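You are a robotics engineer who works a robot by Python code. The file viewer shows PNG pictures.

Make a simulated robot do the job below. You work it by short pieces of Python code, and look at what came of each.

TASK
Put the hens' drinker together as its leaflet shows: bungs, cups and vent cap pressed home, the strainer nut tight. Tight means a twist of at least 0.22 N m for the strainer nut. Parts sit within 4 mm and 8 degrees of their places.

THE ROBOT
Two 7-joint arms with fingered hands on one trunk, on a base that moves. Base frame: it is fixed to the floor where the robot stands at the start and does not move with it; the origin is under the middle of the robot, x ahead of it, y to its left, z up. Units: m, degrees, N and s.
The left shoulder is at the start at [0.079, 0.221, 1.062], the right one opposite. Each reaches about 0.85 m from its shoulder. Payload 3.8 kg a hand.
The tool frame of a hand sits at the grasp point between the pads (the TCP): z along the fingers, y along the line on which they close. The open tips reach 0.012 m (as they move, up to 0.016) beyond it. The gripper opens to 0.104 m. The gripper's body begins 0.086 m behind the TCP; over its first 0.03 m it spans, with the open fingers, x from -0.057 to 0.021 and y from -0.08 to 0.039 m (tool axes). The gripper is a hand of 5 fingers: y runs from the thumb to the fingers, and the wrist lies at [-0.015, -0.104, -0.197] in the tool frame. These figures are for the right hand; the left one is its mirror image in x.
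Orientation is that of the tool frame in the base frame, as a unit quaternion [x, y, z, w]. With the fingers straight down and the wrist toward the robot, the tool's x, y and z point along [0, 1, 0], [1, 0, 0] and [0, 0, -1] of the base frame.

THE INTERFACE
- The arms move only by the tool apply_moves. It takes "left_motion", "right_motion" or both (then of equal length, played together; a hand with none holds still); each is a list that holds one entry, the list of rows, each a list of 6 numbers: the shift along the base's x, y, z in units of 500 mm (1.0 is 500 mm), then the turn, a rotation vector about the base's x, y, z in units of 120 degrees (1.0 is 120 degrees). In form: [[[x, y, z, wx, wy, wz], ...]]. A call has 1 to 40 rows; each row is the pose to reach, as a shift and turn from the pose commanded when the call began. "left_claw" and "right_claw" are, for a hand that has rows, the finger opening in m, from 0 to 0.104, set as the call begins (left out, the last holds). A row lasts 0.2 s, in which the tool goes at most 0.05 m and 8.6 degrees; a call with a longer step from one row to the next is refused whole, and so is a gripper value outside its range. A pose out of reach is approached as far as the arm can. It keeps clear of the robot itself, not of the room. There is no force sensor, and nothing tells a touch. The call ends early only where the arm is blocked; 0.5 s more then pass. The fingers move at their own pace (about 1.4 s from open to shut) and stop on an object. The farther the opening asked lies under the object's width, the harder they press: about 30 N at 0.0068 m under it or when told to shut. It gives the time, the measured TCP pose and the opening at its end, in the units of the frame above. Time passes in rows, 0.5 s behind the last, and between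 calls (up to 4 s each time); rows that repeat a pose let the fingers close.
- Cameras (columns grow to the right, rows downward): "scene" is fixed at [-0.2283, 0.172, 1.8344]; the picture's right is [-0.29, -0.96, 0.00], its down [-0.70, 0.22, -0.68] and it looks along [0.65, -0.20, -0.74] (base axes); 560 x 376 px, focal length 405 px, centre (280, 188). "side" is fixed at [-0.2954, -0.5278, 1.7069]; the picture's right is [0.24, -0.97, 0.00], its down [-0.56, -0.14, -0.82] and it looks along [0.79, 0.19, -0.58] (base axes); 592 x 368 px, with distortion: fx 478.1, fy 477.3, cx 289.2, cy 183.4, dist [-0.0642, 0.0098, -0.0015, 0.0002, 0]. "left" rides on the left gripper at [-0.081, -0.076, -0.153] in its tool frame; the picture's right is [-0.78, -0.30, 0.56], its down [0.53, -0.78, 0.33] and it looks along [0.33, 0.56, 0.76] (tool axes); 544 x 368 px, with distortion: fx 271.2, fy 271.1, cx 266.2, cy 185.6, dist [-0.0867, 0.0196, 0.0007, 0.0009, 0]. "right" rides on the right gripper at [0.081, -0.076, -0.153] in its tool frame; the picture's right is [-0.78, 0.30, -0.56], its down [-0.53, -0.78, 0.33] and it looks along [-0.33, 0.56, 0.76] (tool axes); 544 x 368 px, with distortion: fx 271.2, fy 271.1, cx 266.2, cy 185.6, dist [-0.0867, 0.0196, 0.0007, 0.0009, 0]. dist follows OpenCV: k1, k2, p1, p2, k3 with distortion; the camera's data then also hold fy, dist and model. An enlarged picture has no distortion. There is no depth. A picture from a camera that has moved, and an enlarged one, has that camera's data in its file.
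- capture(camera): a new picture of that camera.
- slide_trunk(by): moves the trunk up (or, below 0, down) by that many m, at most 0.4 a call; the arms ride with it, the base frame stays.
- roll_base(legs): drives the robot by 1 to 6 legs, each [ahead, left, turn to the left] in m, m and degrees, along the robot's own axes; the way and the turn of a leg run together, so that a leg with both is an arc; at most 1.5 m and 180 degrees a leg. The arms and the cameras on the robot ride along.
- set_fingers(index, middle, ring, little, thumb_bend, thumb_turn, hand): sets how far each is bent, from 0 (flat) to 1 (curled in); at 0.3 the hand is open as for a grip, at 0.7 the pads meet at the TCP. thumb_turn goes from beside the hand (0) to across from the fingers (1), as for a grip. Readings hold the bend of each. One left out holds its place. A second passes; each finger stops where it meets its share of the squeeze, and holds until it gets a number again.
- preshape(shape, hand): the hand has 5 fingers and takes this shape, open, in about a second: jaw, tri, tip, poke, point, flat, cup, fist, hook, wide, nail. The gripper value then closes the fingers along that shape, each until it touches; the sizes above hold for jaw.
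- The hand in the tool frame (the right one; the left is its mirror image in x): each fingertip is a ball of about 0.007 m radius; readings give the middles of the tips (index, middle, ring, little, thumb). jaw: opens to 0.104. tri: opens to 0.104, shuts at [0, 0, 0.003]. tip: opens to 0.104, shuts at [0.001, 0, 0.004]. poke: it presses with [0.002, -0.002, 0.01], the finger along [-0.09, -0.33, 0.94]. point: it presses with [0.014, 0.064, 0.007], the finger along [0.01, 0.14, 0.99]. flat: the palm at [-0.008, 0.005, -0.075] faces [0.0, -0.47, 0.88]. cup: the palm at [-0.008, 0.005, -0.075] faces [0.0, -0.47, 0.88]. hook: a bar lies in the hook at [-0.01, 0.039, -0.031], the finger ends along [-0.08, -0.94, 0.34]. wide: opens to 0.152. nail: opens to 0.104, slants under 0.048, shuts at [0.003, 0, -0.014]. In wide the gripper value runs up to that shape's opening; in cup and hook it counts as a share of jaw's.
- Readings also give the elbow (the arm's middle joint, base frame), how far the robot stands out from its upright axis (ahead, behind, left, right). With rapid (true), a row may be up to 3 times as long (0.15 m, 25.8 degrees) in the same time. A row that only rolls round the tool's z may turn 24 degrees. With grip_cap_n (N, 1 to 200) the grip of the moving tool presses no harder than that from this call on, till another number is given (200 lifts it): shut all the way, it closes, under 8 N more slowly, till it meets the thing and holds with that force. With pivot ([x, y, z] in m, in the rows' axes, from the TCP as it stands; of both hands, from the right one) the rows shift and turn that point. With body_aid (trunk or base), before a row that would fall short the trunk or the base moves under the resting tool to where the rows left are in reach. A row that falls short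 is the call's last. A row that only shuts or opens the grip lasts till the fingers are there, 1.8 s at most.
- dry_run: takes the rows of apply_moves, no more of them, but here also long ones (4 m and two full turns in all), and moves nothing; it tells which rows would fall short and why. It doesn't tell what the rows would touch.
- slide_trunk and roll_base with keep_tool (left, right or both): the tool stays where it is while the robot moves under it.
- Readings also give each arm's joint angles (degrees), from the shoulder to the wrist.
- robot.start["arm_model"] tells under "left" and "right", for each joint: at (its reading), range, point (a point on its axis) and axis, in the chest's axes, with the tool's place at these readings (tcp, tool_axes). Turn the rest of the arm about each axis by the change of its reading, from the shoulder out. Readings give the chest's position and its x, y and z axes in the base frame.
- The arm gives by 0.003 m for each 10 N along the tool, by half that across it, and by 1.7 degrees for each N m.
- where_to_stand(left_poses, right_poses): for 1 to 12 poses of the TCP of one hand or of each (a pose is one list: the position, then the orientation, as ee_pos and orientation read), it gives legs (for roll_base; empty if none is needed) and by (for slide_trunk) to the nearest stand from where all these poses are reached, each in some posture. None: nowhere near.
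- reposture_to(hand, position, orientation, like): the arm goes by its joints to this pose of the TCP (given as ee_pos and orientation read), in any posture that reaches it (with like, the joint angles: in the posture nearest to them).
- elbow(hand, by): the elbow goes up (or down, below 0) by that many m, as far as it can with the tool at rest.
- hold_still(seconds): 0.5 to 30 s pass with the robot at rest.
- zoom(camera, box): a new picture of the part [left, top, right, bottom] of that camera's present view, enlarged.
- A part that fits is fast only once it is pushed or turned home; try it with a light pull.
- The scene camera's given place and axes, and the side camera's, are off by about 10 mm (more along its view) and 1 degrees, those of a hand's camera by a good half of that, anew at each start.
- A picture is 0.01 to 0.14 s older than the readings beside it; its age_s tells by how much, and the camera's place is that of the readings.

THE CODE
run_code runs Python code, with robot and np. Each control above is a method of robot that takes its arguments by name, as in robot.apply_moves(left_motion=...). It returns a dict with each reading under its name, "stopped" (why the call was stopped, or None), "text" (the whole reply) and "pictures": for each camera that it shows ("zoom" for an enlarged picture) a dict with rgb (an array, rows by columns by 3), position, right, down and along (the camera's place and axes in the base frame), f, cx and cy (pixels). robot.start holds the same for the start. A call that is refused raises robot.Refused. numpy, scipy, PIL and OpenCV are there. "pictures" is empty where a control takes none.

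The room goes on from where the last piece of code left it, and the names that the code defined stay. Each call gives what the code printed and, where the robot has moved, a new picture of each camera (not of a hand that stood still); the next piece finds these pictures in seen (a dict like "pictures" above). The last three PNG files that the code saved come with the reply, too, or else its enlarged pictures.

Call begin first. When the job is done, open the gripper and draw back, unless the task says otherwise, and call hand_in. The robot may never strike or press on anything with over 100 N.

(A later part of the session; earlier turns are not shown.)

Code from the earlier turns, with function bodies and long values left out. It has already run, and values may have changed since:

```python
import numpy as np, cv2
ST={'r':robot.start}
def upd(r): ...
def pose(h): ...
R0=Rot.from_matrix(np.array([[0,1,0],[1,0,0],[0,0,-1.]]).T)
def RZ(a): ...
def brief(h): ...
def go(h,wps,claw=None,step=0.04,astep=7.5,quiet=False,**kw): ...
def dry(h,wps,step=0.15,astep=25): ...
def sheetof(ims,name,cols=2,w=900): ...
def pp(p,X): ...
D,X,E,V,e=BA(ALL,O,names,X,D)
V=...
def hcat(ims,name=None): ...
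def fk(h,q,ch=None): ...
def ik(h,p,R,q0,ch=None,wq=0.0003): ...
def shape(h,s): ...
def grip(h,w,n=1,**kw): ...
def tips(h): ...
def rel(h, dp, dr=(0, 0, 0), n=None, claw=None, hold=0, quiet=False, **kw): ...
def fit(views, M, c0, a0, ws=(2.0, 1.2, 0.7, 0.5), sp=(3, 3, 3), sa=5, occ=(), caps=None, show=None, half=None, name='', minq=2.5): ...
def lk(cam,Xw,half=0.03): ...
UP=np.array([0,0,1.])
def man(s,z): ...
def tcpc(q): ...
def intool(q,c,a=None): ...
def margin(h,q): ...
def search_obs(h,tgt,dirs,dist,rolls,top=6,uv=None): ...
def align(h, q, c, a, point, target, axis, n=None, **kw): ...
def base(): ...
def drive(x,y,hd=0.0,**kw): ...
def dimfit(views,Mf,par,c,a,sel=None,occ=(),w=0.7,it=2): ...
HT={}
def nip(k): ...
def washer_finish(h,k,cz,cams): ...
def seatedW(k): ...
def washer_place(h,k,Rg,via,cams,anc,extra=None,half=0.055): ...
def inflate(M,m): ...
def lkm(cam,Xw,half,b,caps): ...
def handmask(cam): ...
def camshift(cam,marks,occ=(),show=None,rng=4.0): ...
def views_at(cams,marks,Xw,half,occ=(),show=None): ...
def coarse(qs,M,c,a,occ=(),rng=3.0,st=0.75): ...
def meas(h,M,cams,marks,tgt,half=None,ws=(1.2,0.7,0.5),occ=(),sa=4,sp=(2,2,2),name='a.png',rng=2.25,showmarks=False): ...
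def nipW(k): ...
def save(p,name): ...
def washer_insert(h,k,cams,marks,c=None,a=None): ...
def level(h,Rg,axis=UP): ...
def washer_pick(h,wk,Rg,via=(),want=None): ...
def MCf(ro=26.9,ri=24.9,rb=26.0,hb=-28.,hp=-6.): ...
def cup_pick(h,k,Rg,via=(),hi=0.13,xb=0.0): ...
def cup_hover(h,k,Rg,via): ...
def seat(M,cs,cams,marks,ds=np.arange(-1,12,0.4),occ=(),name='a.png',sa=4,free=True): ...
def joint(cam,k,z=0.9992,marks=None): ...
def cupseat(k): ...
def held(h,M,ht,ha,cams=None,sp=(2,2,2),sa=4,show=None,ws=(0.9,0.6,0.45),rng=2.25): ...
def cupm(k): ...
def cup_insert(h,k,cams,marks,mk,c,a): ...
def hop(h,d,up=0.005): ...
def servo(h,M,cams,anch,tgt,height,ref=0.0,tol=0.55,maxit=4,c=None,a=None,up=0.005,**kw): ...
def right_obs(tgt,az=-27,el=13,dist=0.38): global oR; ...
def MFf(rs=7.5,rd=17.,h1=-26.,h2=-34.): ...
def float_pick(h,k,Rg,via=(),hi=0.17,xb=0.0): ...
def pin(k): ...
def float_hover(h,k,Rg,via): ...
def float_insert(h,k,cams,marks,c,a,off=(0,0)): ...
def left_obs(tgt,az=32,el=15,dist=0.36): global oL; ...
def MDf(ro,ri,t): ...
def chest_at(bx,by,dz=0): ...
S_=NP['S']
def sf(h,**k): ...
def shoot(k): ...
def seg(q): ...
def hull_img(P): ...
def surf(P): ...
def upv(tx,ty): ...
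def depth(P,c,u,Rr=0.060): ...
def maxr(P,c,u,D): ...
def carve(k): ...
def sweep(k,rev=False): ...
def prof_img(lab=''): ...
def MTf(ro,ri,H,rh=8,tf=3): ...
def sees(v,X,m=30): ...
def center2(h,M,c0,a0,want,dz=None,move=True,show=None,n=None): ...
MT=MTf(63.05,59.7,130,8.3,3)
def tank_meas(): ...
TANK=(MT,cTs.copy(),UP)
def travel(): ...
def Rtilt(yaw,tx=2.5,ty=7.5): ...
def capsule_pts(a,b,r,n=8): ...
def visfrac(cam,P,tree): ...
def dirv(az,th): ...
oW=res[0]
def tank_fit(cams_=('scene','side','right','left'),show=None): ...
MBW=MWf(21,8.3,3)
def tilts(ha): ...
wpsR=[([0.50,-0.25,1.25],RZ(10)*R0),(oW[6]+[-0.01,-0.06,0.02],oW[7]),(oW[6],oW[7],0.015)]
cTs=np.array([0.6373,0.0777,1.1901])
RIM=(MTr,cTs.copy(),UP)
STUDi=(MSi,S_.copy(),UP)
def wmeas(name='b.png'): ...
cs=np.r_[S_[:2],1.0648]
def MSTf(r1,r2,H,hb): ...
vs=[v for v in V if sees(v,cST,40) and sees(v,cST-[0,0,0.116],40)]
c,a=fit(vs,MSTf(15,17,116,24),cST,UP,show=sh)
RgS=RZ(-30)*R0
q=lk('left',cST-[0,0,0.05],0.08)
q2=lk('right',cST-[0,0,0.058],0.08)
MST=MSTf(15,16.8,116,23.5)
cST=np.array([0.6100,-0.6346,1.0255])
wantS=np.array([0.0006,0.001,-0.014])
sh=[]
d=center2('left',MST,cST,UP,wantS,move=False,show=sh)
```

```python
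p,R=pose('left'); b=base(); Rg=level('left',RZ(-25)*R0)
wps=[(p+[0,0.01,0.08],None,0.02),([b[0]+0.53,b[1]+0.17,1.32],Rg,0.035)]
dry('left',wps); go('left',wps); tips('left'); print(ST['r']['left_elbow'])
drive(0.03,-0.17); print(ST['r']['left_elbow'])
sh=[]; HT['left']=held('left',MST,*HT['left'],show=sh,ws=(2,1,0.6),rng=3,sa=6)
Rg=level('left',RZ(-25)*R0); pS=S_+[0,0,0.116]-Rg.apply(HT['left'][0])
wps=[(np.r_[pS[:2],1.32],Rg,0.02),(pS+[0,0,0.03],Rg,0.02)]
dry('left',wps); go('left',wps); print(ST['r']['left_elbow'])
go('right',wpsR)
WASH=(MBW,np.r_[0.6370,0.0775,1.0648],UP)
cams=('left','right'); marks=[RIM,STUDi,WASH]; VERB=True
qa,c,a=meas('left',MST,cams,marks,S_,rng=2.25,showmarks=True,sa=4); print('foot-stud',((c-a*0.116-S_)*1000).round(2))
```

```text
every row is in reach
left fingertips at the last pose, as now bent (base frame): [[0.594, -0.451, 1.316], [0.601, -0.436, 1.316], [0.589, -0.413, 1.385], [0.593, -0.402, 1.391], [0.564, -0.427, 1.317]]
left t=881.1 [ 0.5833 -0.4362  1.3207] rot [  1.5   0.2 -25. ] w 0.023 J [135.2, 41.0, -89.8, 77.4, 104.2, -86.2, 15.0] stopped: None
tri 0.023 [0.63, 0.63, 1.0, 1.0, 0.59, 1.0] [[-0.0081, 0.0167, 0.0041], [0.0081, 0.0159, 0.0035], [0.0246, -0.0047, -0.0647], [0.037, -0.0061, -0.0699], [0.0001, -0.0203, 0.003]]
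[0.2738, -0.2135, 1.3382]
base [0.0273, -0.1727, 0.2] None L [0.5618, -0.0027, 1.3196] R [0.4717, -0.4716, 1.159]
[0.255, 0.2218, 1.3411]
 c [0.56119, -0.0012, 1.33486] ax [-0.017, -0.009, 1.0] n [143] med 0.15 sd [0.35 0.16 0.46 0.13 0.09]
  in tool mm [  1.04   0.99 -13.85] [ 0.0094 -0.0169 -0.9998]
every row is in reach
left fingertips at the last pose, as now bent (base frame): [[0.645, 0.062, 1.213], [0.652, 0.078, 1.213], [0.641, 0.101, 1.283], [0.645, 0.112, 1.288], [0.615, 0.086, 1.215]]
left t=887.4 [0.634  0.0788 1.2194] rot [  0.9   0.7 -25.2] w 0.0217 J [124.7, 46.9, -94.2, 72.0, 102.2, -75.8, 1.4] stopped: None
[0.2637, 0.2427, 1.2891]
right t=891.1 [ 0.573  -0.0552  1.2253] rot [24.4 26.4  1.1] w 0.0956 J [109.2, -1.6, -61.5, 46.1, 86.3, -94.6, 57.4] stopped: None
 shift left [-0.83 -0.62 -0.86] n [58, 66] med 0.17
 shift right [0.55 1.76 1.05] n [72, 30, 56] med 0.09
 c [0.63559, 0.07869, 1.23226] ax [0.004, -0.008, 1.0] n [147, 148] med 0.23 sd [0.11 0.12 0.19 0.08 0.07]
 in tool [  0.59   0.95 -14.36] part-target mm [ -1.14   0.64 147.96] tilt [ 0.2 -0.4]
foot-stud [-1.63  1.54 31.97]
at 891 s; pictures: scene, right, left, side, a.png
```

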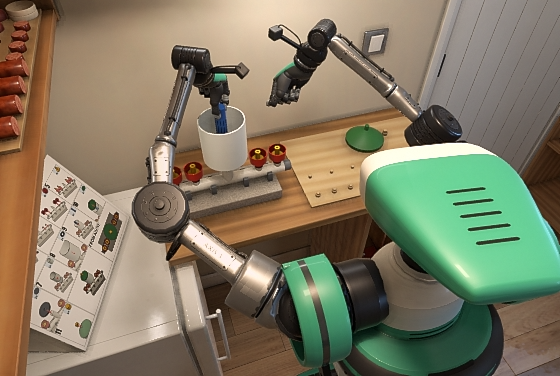

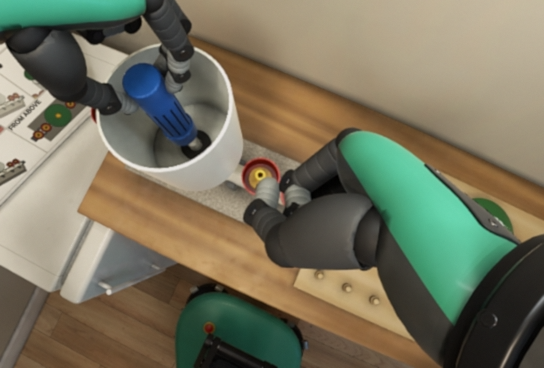

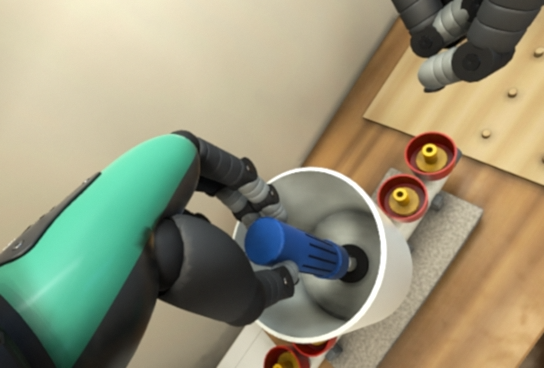

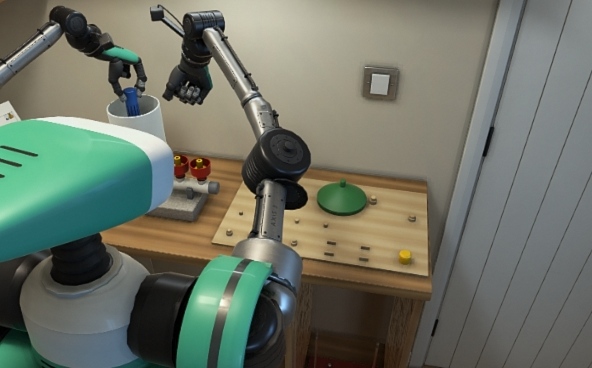

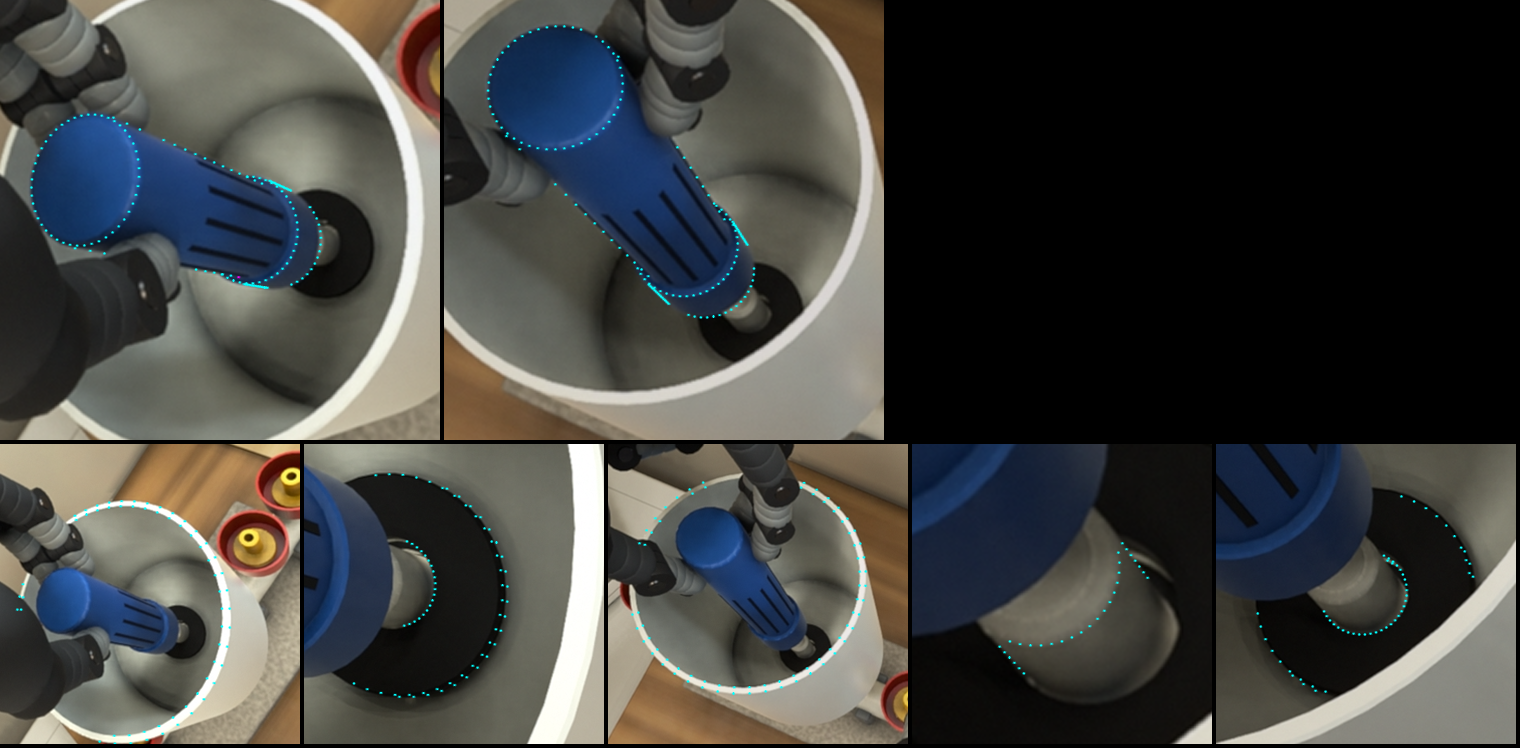

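```python
VERB=False
align('left',qa[0],c,a,c-a*0.116,S_+[0,0,0.004],UP,n=6)
qa,c,a=meas('left',MST,cams,marks,S_,rng=2.25,sa=4); print('foot-stud',((c-a*0.116-S_)*1000).round(2))
c,a,e=servo('left',MST,cams,marks,S_,3.5,ref=-116,maxit=3,tol=0.55,c=c,a=a)
```

```text
move mm [  1.2   -0.75 -27.97] deg [-0.44 -0.24  0.  ]
left t=892.7 [0.6356 0.0769 1.1888] rot [  0.6   0.6 -25.2] w 0.0227 J [121.4, 49.2, -93.9, 76.0, 100.6, -72.7, 2.9] stopped: None
 c [0.63628, 0.07591, 1.20349] ax [0.007, -0.002, 1.0] n [148, 148] med 0.17 sd [0.1  0.11 0.2  0.06 0.07]
 in tool [  0.45   0.95 -14.32] part-target mm [ -0.45  -2.14 119.19] tilt [ 0.4 -0.1]
foot-stud [-1.22 -1.91  3.19]
 c [0.63783, 0.07766, 1.20357] ax [0.006, 0.001, 1.0] n [148, 147] med 0.21 sd [0.1  0.1  0.18 0.07 0.07]
 in tool [  0.5    1.   -14.41] part-target mm [  1.1   -0.39 119.27] tilt [0.4 0.1]
 c [0.63668, 0.07763, 1.2036] ax [0.006, -0.0, 1.0] n [147, 148] med 0.17 sd [0.11 0.1  0.19 0.07 0.07]
 in tool [  0.4    0.94 -14.44] part-target mm [ -0.05  -0.42 119.3 ] tilt [ 0.3 -0. ]
 c [0.63798, 0.07738, 1.20378] ax [0.007, -0.002, 1.0] n [147, 148] med 0.21 sd [0.13 0.11 0.21 0.08 0.07]
 in tool [  0.41   1.   -14.32] part-target mm [  1.25  -0.67 119.48] tilt [ 0.4 -0.1]
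  servo error [ 0.49 -0.49 -0.02]
at 896 s; pictures: scene, left, side, a.png
```

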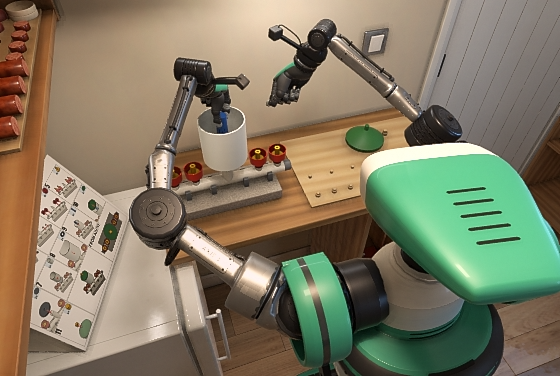

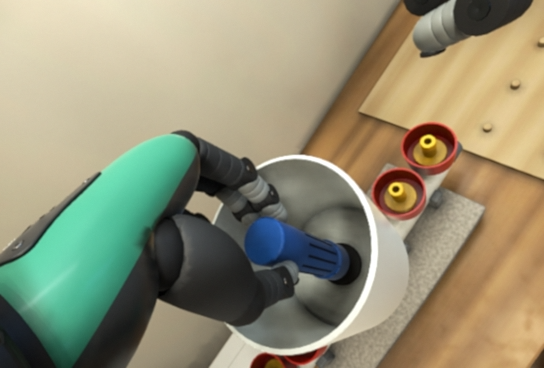

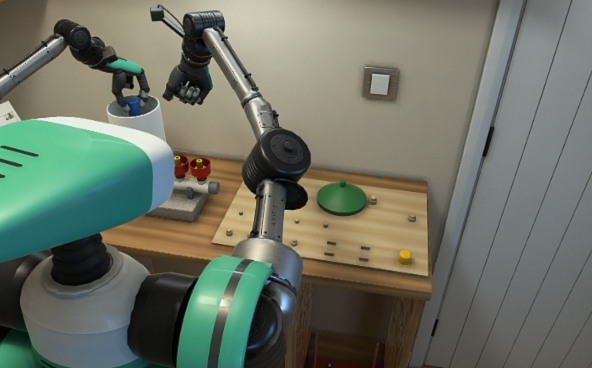

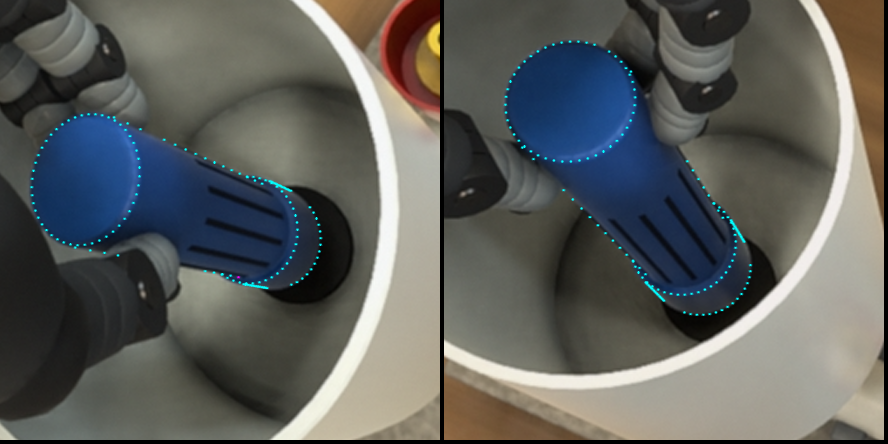

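```python
marks=[RIM,WASH]
def smeas(name='a.png',cams_=None):
    qa,c,a=meas('left',MST,cams_ or cams,marks,S_,rng=2.25,sa=4,name=name); p,R=pose('left')
    print('   top z %.4f'%c[2],'foot xy',((c-a*0.116-S_)*1000).round(2)[:2],'tcp z %.4f'%p[2],'w',ST['r']['left_gripper_width']); return qa,c,a
zp=c[2]
for i,dz in enumerate((0.007,0.004,0.004,0.003)):
    rel('left',[-0.0006*(i==0),0.0005*(i==0),-dz],n=4,quiet=True); qa,c,a=smeas()
    if zp-c[2]<dz-0.002: print('stopped'); break
    zp=c[2]
```

```text
c [0.63733, 0.07911, 1.19719] ax [0.008, 0.008, 1.0] n [146, 148] med 0.20 sd [0.1  0.1  0.18 0.07 0.07]
 in tool [  0.61   0.84 -14.62] part-target mm [  0.6    1.06 112.89] tilt [0.4 0.5]
   top z 1.1972 foot xy [-0.28  0.09] tcp z 1.1826 w 0.0227
 c [0.63711, 0.07855, 1.19329] ax [0.007, 0.003, 1.0] n [146, 147] med 0.21 sd [0.11 0.09 0.19 0.07 0.07]
 in tool [  0.49   1.   -14.41] part-target mm [  0.38   0.5  108.99] tilt [0.4 0.2]
   top z 1.1933 foot xy [-0.39  0.11] tcp z 1.1789 w 0.0227
 c [0.63819, 0.07799, 1.18894] ax [0.012, 0.004, 1.0] n [148, 148] med 0.23 sd [0.11 0.1  0.2  0.08 0.07]
 in tool [  0.5    1.01 -14.49] part-target mm [  1.46  -0.06 104.64] tilt [0.7 0.2]
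   top z 1.1889 foot xy [ 0.06 -0.52] tcp z 1.1747 w 0.0227
 c [0.63654, 0.07819, 1.18757] ax [-0.002, 0.004, 1.0] n [146, 146] med 0.24 sd [0.11 0.1  0.19 0.08 0.07]
 in tool [  0.59   0.94 -14.51] part-target mm [ -0.19   0.14 103.27] tilt [-0.1  0.2]
   top z 1.1876 foot xy [ 0.04 -0.29] tcp z 1.1728 w 0.0229
at 900 s; pictures: scene, left, side, a.png
```

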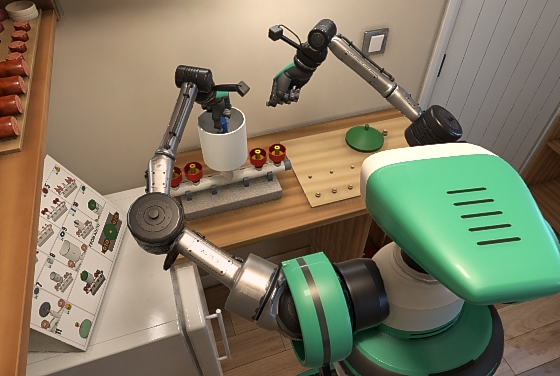

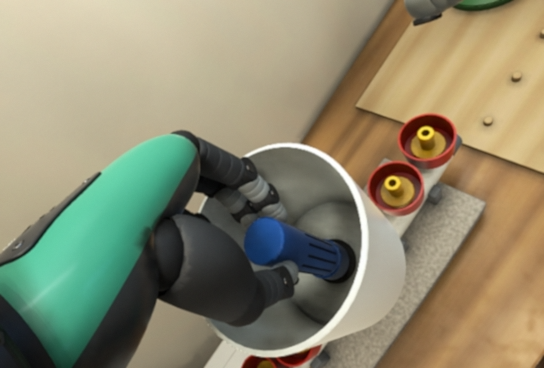

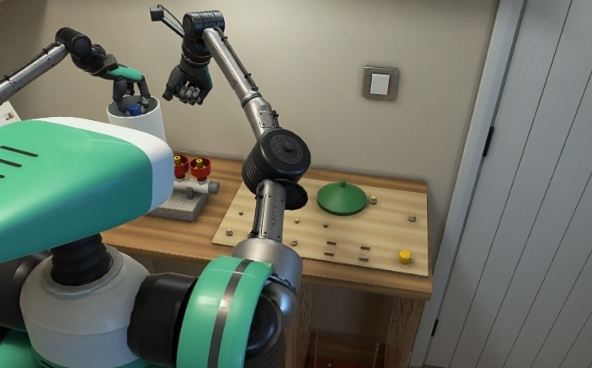

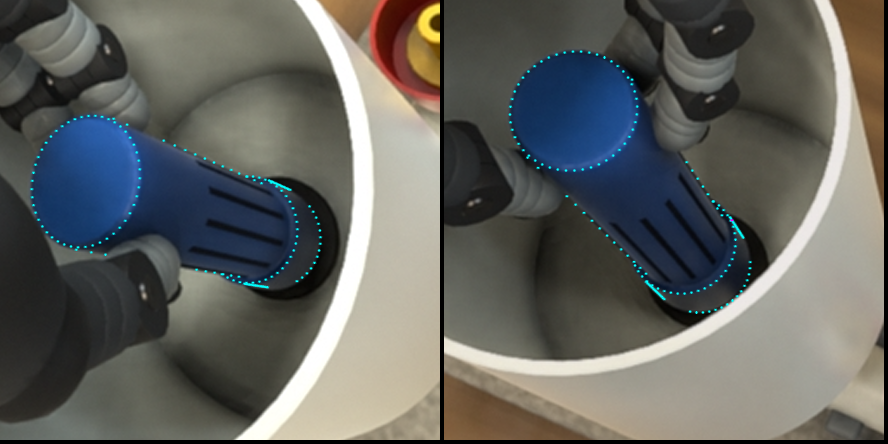

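```python
rel('left',[0,0,-0.002],n=3,quiet=True); qa,c,a=smeas(); brief('left'); tips('left'); print(ST['r']['left joints allow a turn about the tool\'s z of'] if 'left joints allow a turn about the tool\'s z of' in ST['r'] else ST['r']['text'])
for yaw in (40,20,0,-25,-50,-75,-100,-120):
    q,ep,er=ik('left',np.r_[S_[:2],1.17],RZ(yaw)*R0,ST['r']['left_joint angles']); print(yaw,q,round(ep,4),margin('left',q),fk('left',q)[2][3].round(3))
```

```text
c [0.63642, 0.07807, 1.18783] ax [-0.001, 0.002, 1.0] n [147, 146] med 0.23 sd [0.1  0.1  0.18 0.07 0.07]
 in tool [  0.58   1.06 -15.03] part-target mm [ -0.31   0.02 103.53] tilt [-0.   0.1]
   top z 1.1878 foot xy [-0.23 -0.26] tcp z 1.1726 w 0.0233
left t=900.7 [0.6354 0.0791 1.1726] rot [  0.5   0.5 -25.2] w 0.0233 J [119.1, 50.6, -93.1, 77.9, 99.2, -71.3, 3.3] stopped: None
tri 0.0233 [0.63, 0.64, 1.0, 1.0, 0.59, 1.0] [[-0.0096, 0.0156, 0.0029], [0.0095, 0.0144, 0.0029], [0.0246, -0.0047, -0.0647], [0.037, -0.0061, -0.0699], [-0.0004, -0.0213, 0.0026]]
[60.0, -130.0]
40 [ 126.   39. -104.   81.   76.  -92.   77.] 0.0 23.0 [0.285 0.211 1.303]
20 [120.  46. -94.  85.  74. -85.  58.] 0.0 30.0 [0.275 0.239 1.276]
0 [115.  50. -86.  85.  79. -79.  35.] 0.0 36.0 [0.267 0.254 1.257]
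-25 [110.  51. -80.  78.  92. -75.   4.] 0.0 40.0 [0.268 0.258 1.242]
-50 [107.  46. -76.  65. 106. -81. -28.] 0.0 34.0 [0.287 0.24  1.237]
-75 [109.  35. -79.  43. 117. -94. -60.] 0.0 21.0 [0.317 0.193 1.25 ]
-100 [ 112.   18.  -80.   11.  117. -112.  -93.] 0.0085 3.0 [0.344 0.112 1.271]
-120 [ 118.   15. -132.   13.  163. -115. -113.] 0.0227 0.0 [0.344 0.104 1.277]
at 901 s; pictures: scene, side, a.png
```

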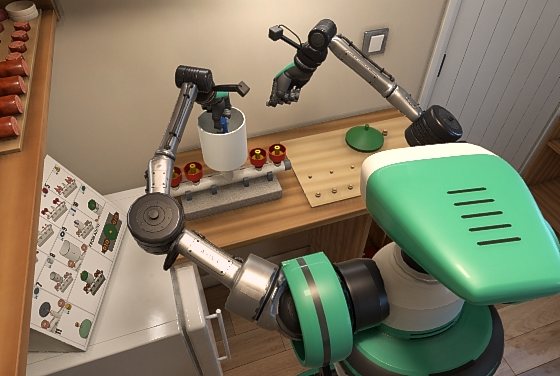

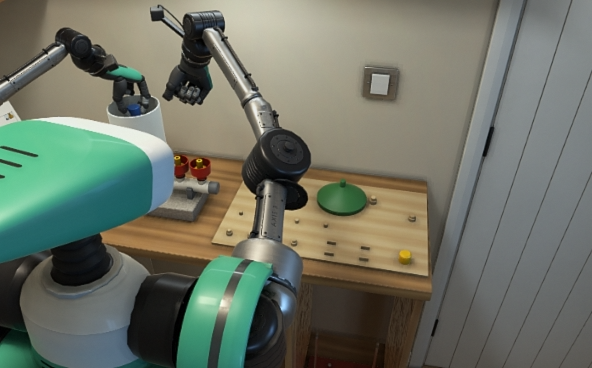

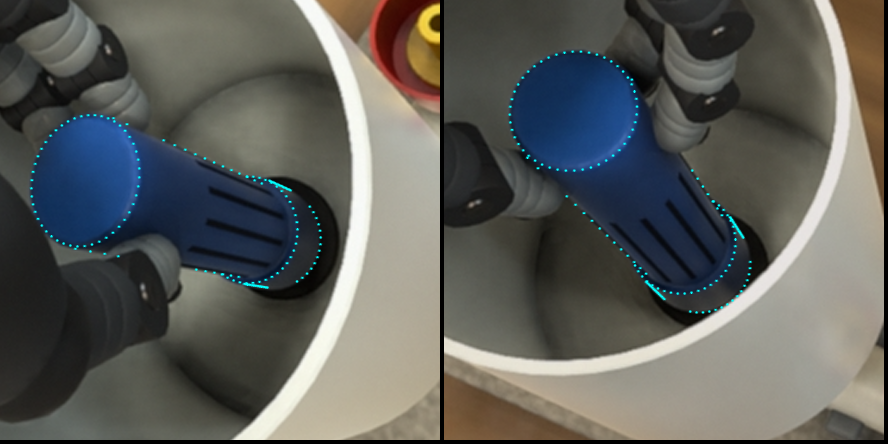

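```python
from scipy.ndimage import map_coordinates
def slots(q,c,a):
    # world angles of the dark slots seen in q
    d=q['position']-c; f0=np.degrees(np.arctan2(d[1],d[0])); ph=f0+np.arange(-62,62.1,0.5)
    u=np.array([1.,0,0]);u-=a*(u@a);u/=np.linalg.norm(u);v=np.cross(a,u); I=0
    for h_ in np.linspace(-0.078,-0.054,9):
        P=c+a*h_+0.015*(np.cos(np.radians(ph))[:,None]*u+np.sin(np.radians(ph))[:,None]*v); uv=pp(q,P)
        I=I+map_coordinates(q['rgb'][...,2].astype(float),[uv[:,1],uv[:,0]],order=1,mode='nearest')
    from scipy.ndimage import maximum_filter1d,gaussian_filter1d
    I=gaussian_filter1d(I,1.5); J=1-I/gaussian_filter1d(maximum_filter1d(I,40),10); J=np.clip(J-0.2,0,None); out=[]
    from scipy.ndimage import label
    L,n=label(J>0.05)
    for k in range(1,n+1):
        m=L==k
        if not(m[0] or m[-1]) and m.sum()>4: out.append((ph[m]*J[m]).sum()/J[m].sum())
    return np.array(out)
def turn(h,ang,dz=0.0,cen=None,st=5.0,**kw):
    p,R=pose(h); o=np.r_[(p-cen)[:2],0] if cen is not None else -np.r_[R.apply(HT[h][0])[:2],0]
    n=max(1,int(np.ceil(abs(ang)/st))); rows=[]
    for i in range(1,n+1):
        t=ang*i/n; rows.append([float(x) for x in np.r_[(RZ(t).apply(o)-o+[0,0,dz*i/n])/0.5,0,0,t/120]])
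    r=upd(robot.apply_moves(**{h+'_motion':[rows]},**kw)); brief(h); return r
print([slots(q,c,a).round(1) for q in qa])
oR=search_obs('right',cTs,[(-60,22),(-50,22),(-60,30)],0.43,[-55,-30])[0]
go('right',[(oW[6]+[-0.01,-0.06,0.02],oW[7]),(oR[4]+[0,-0.02,0.01],oR[5]),(oR[4],oR[5],0.02)])
turn('left',-45,-0.0003); tips('left')
qa,c,a=smeas(cams_=('left','right','scene')); print(slots(qa[0],c,a).round(1))
```

```text
[array([-192.3, -162. , -132.2, -104. ]), array([-160.4, -130.4, -100.5,  -70.4])]
0 m52 az-60 el22 roll-55 [ 0.5878 -0.1679  1.2907] [ 92.  31. -46.  89.  92. -63. -28.] zmin 1.266 near 0.250 elbow [ 0.33 -0.52  1.19] turn 99
1 m50 az-60 el22 roll-30 [ 0.5765 -0.1761  1.259 ] [ 84.  34. -43.  94.  90. -61.  -4.] zmin 1.238 near 0.250 elbow [ 0.32 -0.54  1.16] turn 78
2 m47 az-60 el30 roll-30 [ 0.5825 -0.1657  1.2931] [ 99.  29. -52.  82.  96. -68.  -4.] zmin 1.279 near 0.250 elbow [ 0.34 -0.51  1.22] turn 74
3 m45 az-60 el30 roll-55 [ 0.5959 -0.1538  1.3227] [105.  24. -54.  74.  97. -70. -29.] zmin 1.306 near 0.250 elbow [ 0.34 -0.49  1.25] turn 96
4 m40 az-50 el22 roll-55 [ 0.5459 -0.1556  1.2907] [ 94.  35. -50. 104.  79. -62.  -4.] zmin 1.266 near 0.250 elbow [ 0.32 -0.54  1.2 ] turn 93
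5 m34 az-50 el22 roll-30 [ 0.5333 -0.1617  1.259 ] [ 92.  43. -54. 110.  79. -55.  22.] zmin 1.238 near 0.250 elbow [ 0.3  -0.57  1.19] turn 72
right t=905.5 [ 0.5893 -0.1677  1.2891] rot [  1.3 -38.5  73.6] w 0.0956 J [90.4, 29.8, -44.6, 88.6, 91.3, -64.2, -28.5] stopped: None
left t=907.8 [0.6341 0.0783 1.172 ] rot [  0.7  -0.2 -69.9] w 0.0224 J [110.4, 39.1, -81.8, 50.3, 118.1, -89.1, -53.2] stopped: None
tri 0.0224 [0.63, 0.64, 1.0, 1.0, 0.6, 1.0] [[-0.0088, 0.0177, 0.0038], [0.0108, 0.0161, 0.0033], [0.0246, -0.0047, -0.0647], [0.037, -0.0061, -0.0699], [-0.001, -0.0197, 0.003]]
 c [0.63634, 0.07837, 1.18744] ax [-0.002, -0.002, 1.0] n [148, 36, 55] med 0.22 sd [0.14 0.08 0.15 0.1  0.08]
 in tool [  0.39   1.83 -15.31] part-target mm [ -0.39   0.32 103.14] tilt [-0.1 -0.1]
   top z 1.1874 foot xy [-0.18  0.56] tcp z 1.1720 w 0.0224
[127.7 157.8 188. ]
at 908 s; pictures: scene, right, left, side, a.png
```

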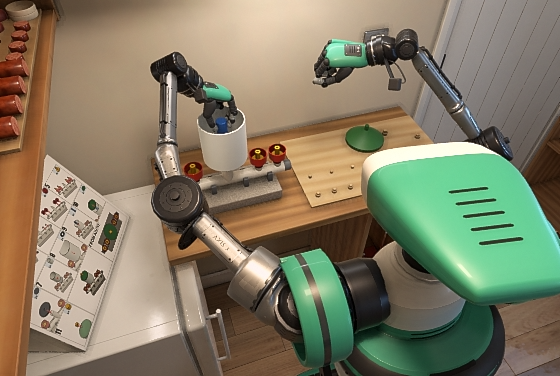

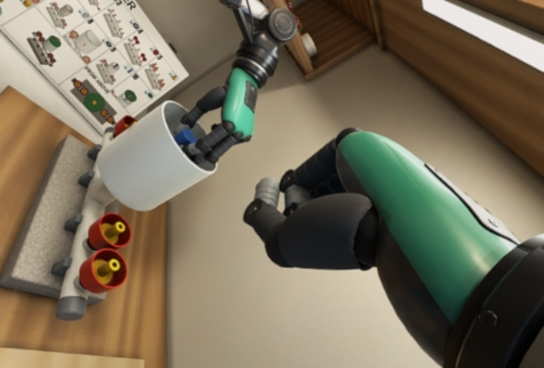

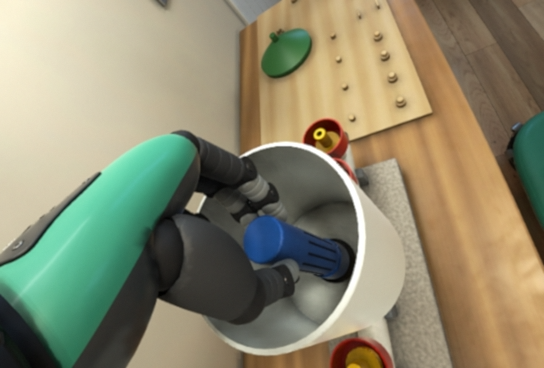

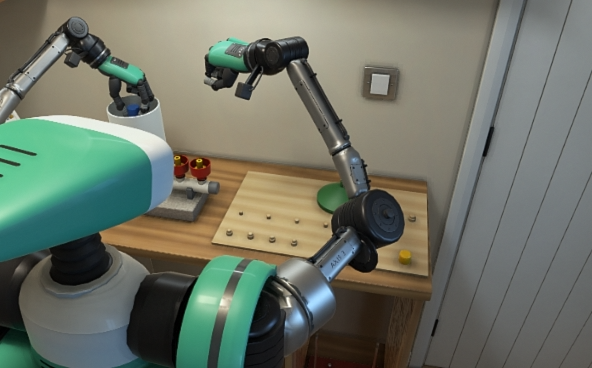

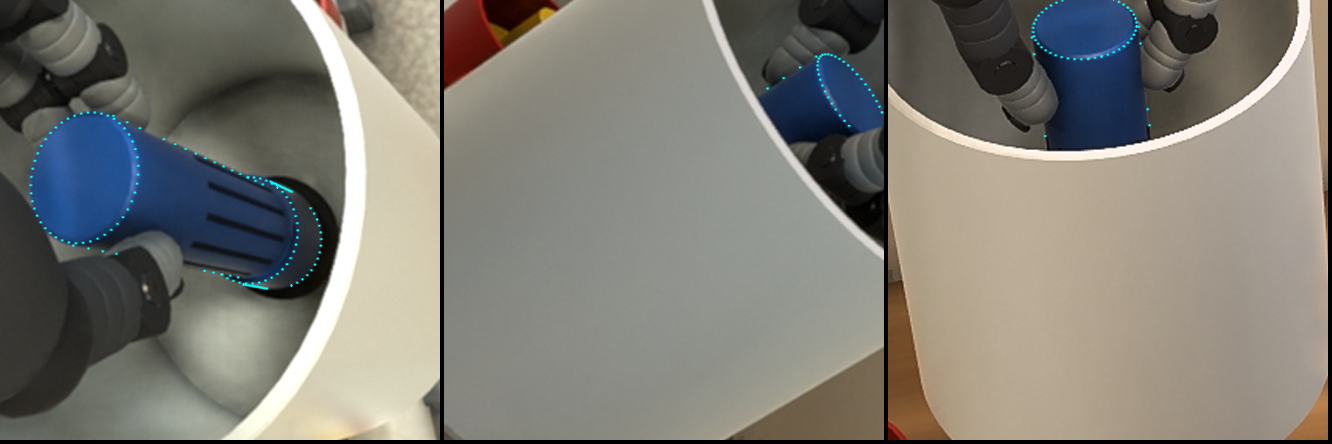

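```python
marks=[RIM,WASH]
def yaw_of(h): return (pose(h)[1]*R0.inv()).as_rotvec(degrees=True)[2]
def sfit(name='a.png'):
    # strainer pose in the world (its axis is the stud's), from the left camera and the two watching ones
    global cS
    q1=views_at(['left'],marks,cS-[0,0,0.058],0.085,occ=[(inflate(MST,2.5),cS,UP)])
    q2=views_at(['right','scene'],[RIM],cS,0.03,occ=[(inflate(MST,2.5),cS,UP)])
    oc=[TANK]; sh=[]
    c,a=fit(q1+q2,MST,cS,UP,ws=(1.8,1.0,0.6,0.5),occ=oc,show=sh,minq=1.5,sa=2,sp=(1.5,1.5,2)); cS=np.r_[S_[:2],c[2]]
    ph=slots(q1[0],c,a); pc,Rt=tcpc(q1[0]); y_=(Rt*R0.inv()).as_rotvec(degrees=True)[2]
    m=np.degrees(np.angle(np.exp(1j*np.radians(ph*12)).mean()))/12
    it=intool(q1[0],c); print('   top z %.4f'%c[2],'tilt',np.degrees(a[:2]).round(1),'slots mod30 %.1f'%(m%30),'rel. hand %.1f'%((m-y_)%30),'hand yaw %.1f'%y_,'in tool',(it*1000).round(1))
    hcat([s['rgb'] for s in sh],name); return c,a,it,m,y_,q1[0]
TANK=(MT,cTs.copy(),UP); cS=np.r_[S_[:2],1.1874]
def regrasp(yaw,cap,zt=-0.015):
    grip('left',0.041)
    turn('left',yaw-yaw_of('left'),0.002,cen=S_,st=8)
    c,a,it,m,y_,q=sfit(); pc,Rt=tcpc(q)
    Rw=RZ(y_)*R0; d=c-Rw.apply([0.0005,0.001,zt])-pc; dr=(Rw*Rt.inv()).as_rotvec(degrees=True)
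    if np.abs(d).max()>0.0007 or np.abs(dr).max()>0.7: rel('left',d,dr,n=2,quiet=True)
    grip('left',0.0,grip_cap_n=cap,n=2); tips('left'); return sfit()
r0=regrasp(25,14)
turn('left',-95,-0.002,cen=pose('left')[0]+pose('left')[1].apply(r0[2])); r1=sfit('b.png'); tips('left')
```

```text
left t=912.2 [0.637  0.0777 1.1714] rot [ 0.1  0.4 25.1] w 0.0418 J [126.8, 43.2, -104.2, 83.7, 78.5, -83.5, 63.3] stopped: None
 c [0.63661, 0.07819, 1.18758] ax [-0.006, -0.005, 1.0] n [152, 44, 40] med 0.28 sd [0.1  0.12 0.15 0.09 0.11]
   top z 1.1876 tilt [-0.4 -0.3] slots mod30 4.8 rel. hand 9.8 hand yaw 25.0 in tool [  3.5  -0.7 -15.6]
tri 0.0224 [0.61, 0.63, 0.97, 0.99, 0.61, 1.0] [[-0.009, 0.0186, 0.0037], [0.0094, 0.0162, 0.0042], [0.0255, -0.0076, -0.0588], [0.0353, -0.0077, -0.0644], [0.0005, -0.0197, 0.0034]]
 c [0.63642, 0.07781, 1.18827] ax [-0.004, 0.001, 1.0] n [148, 39, 36] med 0.26 sd [0.1  0.12 0.14 0.08 0.1 ]
   top z 1.1883 tilt [-0.3  0.1] slots mod30 5.4 rel. hand 10.5 hand yaw 24.9 in tool [ -0.8   1.8 -15.9]
left t=918.7 [0.6357 0.0788 1.1718] rot [  0.2  -0.2 -70.3] w 0.0225 J [111.0, 38.7, -83.0, 48.9, 119.6, -89.5, -54.4] stopped: None
 shift right [ 1.53 -0.92 -0.73] n [78] med 0.26
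 c [0.63602, 0.07843, 1.18718] ax [-0.004, -0.001, 1.0] n [147, 37, 56] med 0.21 sd [0.11 0.08 0.13 0.09 0.08]
   top z 1.1872 tilt [-0.2 -0.1] slots mod30 4.2 rel. hand 14.7 hand yaw -70.5 in tool [ -0.8   2.5 -16.5]
tri 0.0225 [0.61, 0.63, 1.0, 1.0, 0.61, 1.0] [[-0.0083, 0.019, 0.0029], [0.0094, 0.0162, 0.0042], [0.0254, -0.005, -0.066], [0.0367, -0.0044, -0.0711], [0.0003, -0.019, 0.0038]]
at 919 s; pictures: scene, side, a.png, b.png
```

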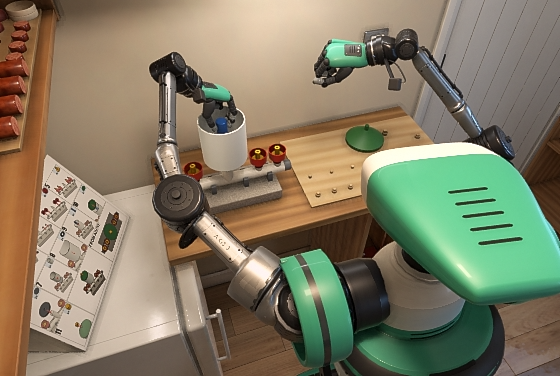

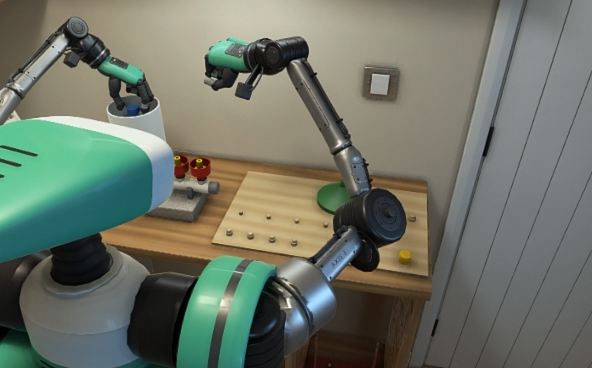

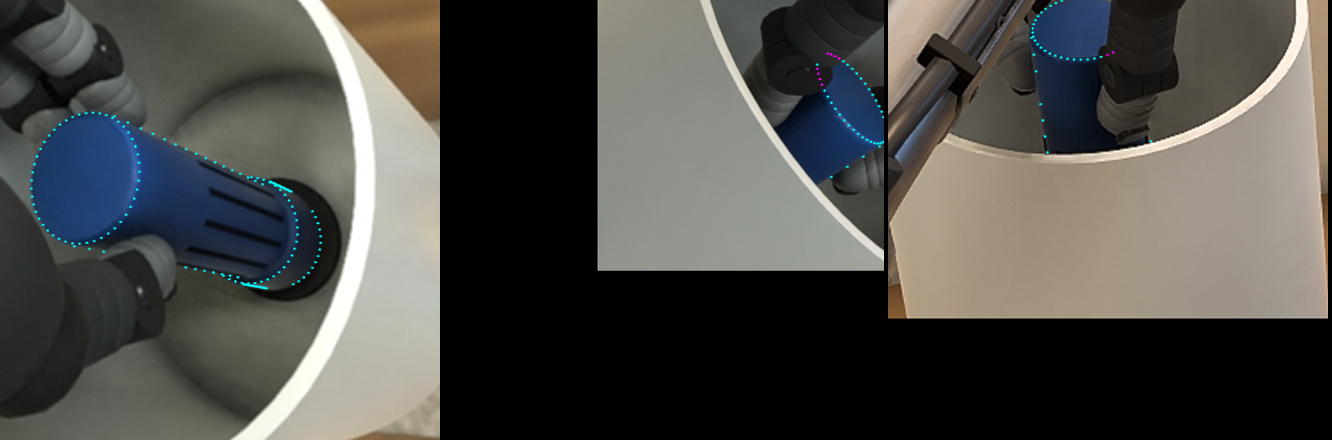

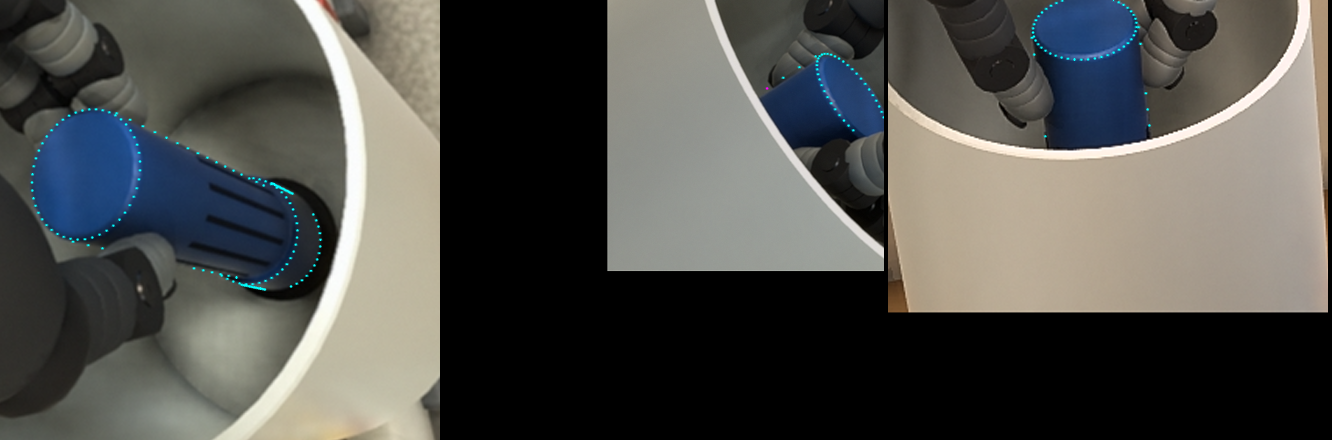

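```python
TOT=131.0
def qslot(it):
    p,R=pose('left'); q=lk('left',p+R.apply(it)-[0,0,0.058],0.075); q['caps']=q['caps']+handmask('left'); pc,Rt=tcpc(q)
    import io,contextlib
    with contextlib.redirect_stdout(io.StringIO()):
        c,a=fit([q],MST,pc+Rt.apply(it),UP,ws=(2.0,1.2,0.7,0.5),sp=(2,2,0.5),sa=2,occ=[TANK],minq=1.5)
    ph=slots(q,c,a); m=np.degrees(np.angle(np.exp(1j*np.radians(ph*12)).mean()))/12; y_=(Rt*R0.inv()).as_rotvec(degrees=True)[2]
    return (m-y_)%30,y_,intool(q,c)
def wrap30(x): return (x+10)%30-10
def stroke(cap,total=95,nseg=5,dz=-0.0018,start=25,maxlag=12):
    global TOT
    r0=regrasp(start,cap); it=r0[2]; s0,y0,_=qslot(it); lag=0; out=[]
    for k in range(nseg):
        p,R=pose('left'); n=4; o=-np.r_[R.apply(it)[:2],0]; rows=[]
        for i in range(1,n+1):
            t=-total/nseg*i/n; rows.append([float(x) for x in np.r_[(RZ(t).apply(o)-o+[0,0,(dz*0.7 if k==0 else dz*0.075)*i/n])/0.5,0,0,t/120]])
        r=upd(robot.apply_moves(left_motion=[rows]))
        s1,y1,it1=qslot(it); dl=wrap30(s1-s0); lag+=dl; TOT+=(y0-y1)-dl; out.append('%.0f:%.1f'%(y1,lag)); s0,y0=s1,y1
        if r['stopped'] or lag>maxlag: break
    print('  hand yaw:lag',out,'TOTAL %.0f'%TOT,r['stopped']); tips('left'); r1=sfit('b.png'); return lag,r1
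for k in range(3):
    lag,r1=stroke(14)
    if lag>10: break
```

```text
left t=923.1 [0.6367 0.0777 1.1729] rot [ 0.2  0.2 25.2] w 0.0407 J [129.0, 43.1, -106.2, 84.1, 79.7, -83.1, 63.7] stopped: None
 c [0.63642, 0.07769, 1.1877] ax [-0.006, -0.002, 1.0] n [152, 41, 40] med 0.22 sd [0.08 0.09 0.11 0.08 0.1 ]
   top z 1.1877 tilt [-0.4 -0.1] slots mod30 2.5 rel. hand 7.3 hand yaw 25.2 in tool [  2.4   0.5 -14.4]
tri 0.0232 [0.62, 0.63, 0.99, 1.0, 0.59, 1.0] [[-0.0077, 0.0168, 0.004], [0.0087, 0.0157, 0.0044], [0.0249, -0.0074, -0.0606], [0.0355, -0.0082, -0.0667], [0.0003, -0.0208, 0.0035]]
 c [0.6364, 0.07747, 1.18801] ax [-0.004, -0.005, 1.0] n [147, 42, 35] med 0.19 sd [0.09 0.11 0.14 0.1  0.1 ]
   top z 1.1880 tilt [-0.2 -0.3] slots mod30 3.4 rel. hand 8.4 hand yaw 25.0 in tool [ -0.2   0.5 -16.7]
  hand yaw:lag ['6:3.2', '-13:4.7', '-32:4.5', '-51:2.4', '-70:1.5'] TOTAL 225 None
tri 0.021 [0.63, 0.62, 1.0, 1.0, 0.62, 1.0] [[-0.0091, 0.0168, 0.0041], [0.008, 0.0172, 0.0039], [0.0245, -0.0039, -0.0659], [0.0366, -0.0064, -0.0699], [0.0007, -0.0199, 0.0023]]
 c [0.6357, 0.07848, 1.18656] ax [-0.005, 0.001, 1.0] n [148, 38, 55] med 0.20 sd [0.11 0.08 0.11 0.09 0.08]
   top z 1.1866 tilt [-0.3  0.1] slots mod30 29.8 rel. hand 10.1 hand yaw -70.4 in tool [ -0.4   1.4 -17. ]
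left t=936.4 [0.6358 0.0775 1.1726] rot [ 0.1  0.1 25.2] w 0.041 J [129.1, 43.2, -106.6, 84.5, 79.9, -82.8, 64.0] stopped: None
 c [0.63657, 0.07813, 1.18671] ax [-0.004, -0.001, 1.0] n [155, 42, 40] med 0.25 sd [0.11 0.14 0.15 0.09 0.11]
   top z 1.1867 tilt [-0.2 -0.1] slots mod30 27.9 rel. hand 2.8 hand yaw 25.1 in tool [  2.7   1.5 -14.3]
tri 0.022 [0.62, 0.63, 1.0, 1.0, 0.61, 1.0] [[-0.0092, 0.0174, 0.0042], [0.0079, 0.0167, 0.0035], [0.0248, -0.0063, -0.0617], [0.0351, -0.007, -0.0675], [-0.0002, -0.0204, 0.0028]]
 c [0.63647, 0.07746, 1.18731] ax [-0.005, -0.004, 1.0] n [147, 41, 35] med 0.20 sd [0.1  0.12 0.13 0.09 0.09]
   top z 1.1873 tilt [-0.3 -0.2] slots mod30 28.1 rel. hand 2.9 hand yaw 25.2 in tool [  0.6   1.2 -16.5]
  hand yaw:lag ['6:6.1', '-13:4.6', '-32:3.2', '-51:2.9', '-70:5.4'] TOTAL 315 None
tri 0.0219 [0.62, 0.62, 1.0, 1.0, 0.61, 1.0] [[-0.0089, 0.0184, 0.0043], [0.0089, 0.0169, 0.0037], [0.0251, -0.0043, -0.0663], [0.0367, -0.0053, -0.0714], [-0.0003, -0.0187, 0.0028]]
 c [0.63565, 0.07858, 1.18639] ax [-0.004, 0.001, 1.0] n [147, 34, 54] med 0.23 sd [0.13 0.09 0.14 0.1  0.09]
   top z 1.1864 tilt [-0.3  0. ] slots mod30 29.1 rel. hand 9.0 hand yaw -69.9 in tool [  0.4   2.4 -17.4]
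left t=949.8 [0.6358 0.0751 1.1722] rot [-0.4 -0.1 25.2] w 0.0415 J [131.3, 42.9, -109.1, 84.8, 81.6, -81.5, 64.6] stopped: None
 c [0.63656, 0.07808, 1.18606] ax [-0.003, 0.001, 1.0] n [151, 44, 43] med 0.27 sd [0.11 0.13 0.13 0.09 0.11]
   top z 1.1861 tilt [-0.2  0.1] slots mod30 27.9 rel. hand 2.7 hand yaw 25.2 in tool [  4.8   3.2 -14.8]
tri 0.024 [0.62, 0.62, 1.0, 1.0, 0.6, 1.0] [[-0.0084, 0.0178, 0.004], [0.008, 0.0169, 0.004], [0.0254, -0.0066, -0.0634], [0.0356, -0.0083, -0.0687], [0.0003, -0.02, 0.0028]]
 c [0.63633, 0.0774, 1.18682] ax [-0.006, -0.002, 1.0] n [148, 41, 31] med 0.21 sd [0.09 0.09 0.11 0.08 0.09]
   top z 1.1868 tilt [-0.3 -0.1] slots mod30 28.0 rel. hand 2.8 hand yaw 25.2 in tool [ -0.3   1.3 -16.7]
  hand yaw:lag ['6:6.5', '-13:5.6', '-32:5.6', '-51:6.1', '-70:6.5'] TOTAL 403 None
tri 0.0232 [0.61, 0.62, 1.0, 1.0, 0.61, 1.0] [[-0.0084, 0.0178, 0.0037], [0.0091, 0.017, 0.004], [0.0254, -0.0043, -0.0664], [0.0366, -0.0058, -0.0698], [0.0024, -0.019, 0.0019]]
 c [0.63617, 0.07841, 1.18549] ax [-0.005, 0.0, 1.0] n [149, 34, 55] med 0.21 sd [0.14 0.08 0.15 0.1  0.08]
   top z 1.1855 tilt [-0.3  0. ] slots mod30 0.0 rel. hand 10.1 hand yaw -70.1 in tool [ -0.4   2.9 -16.1]
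at 959 s; pictures: scene, side, a.png, b.png
```

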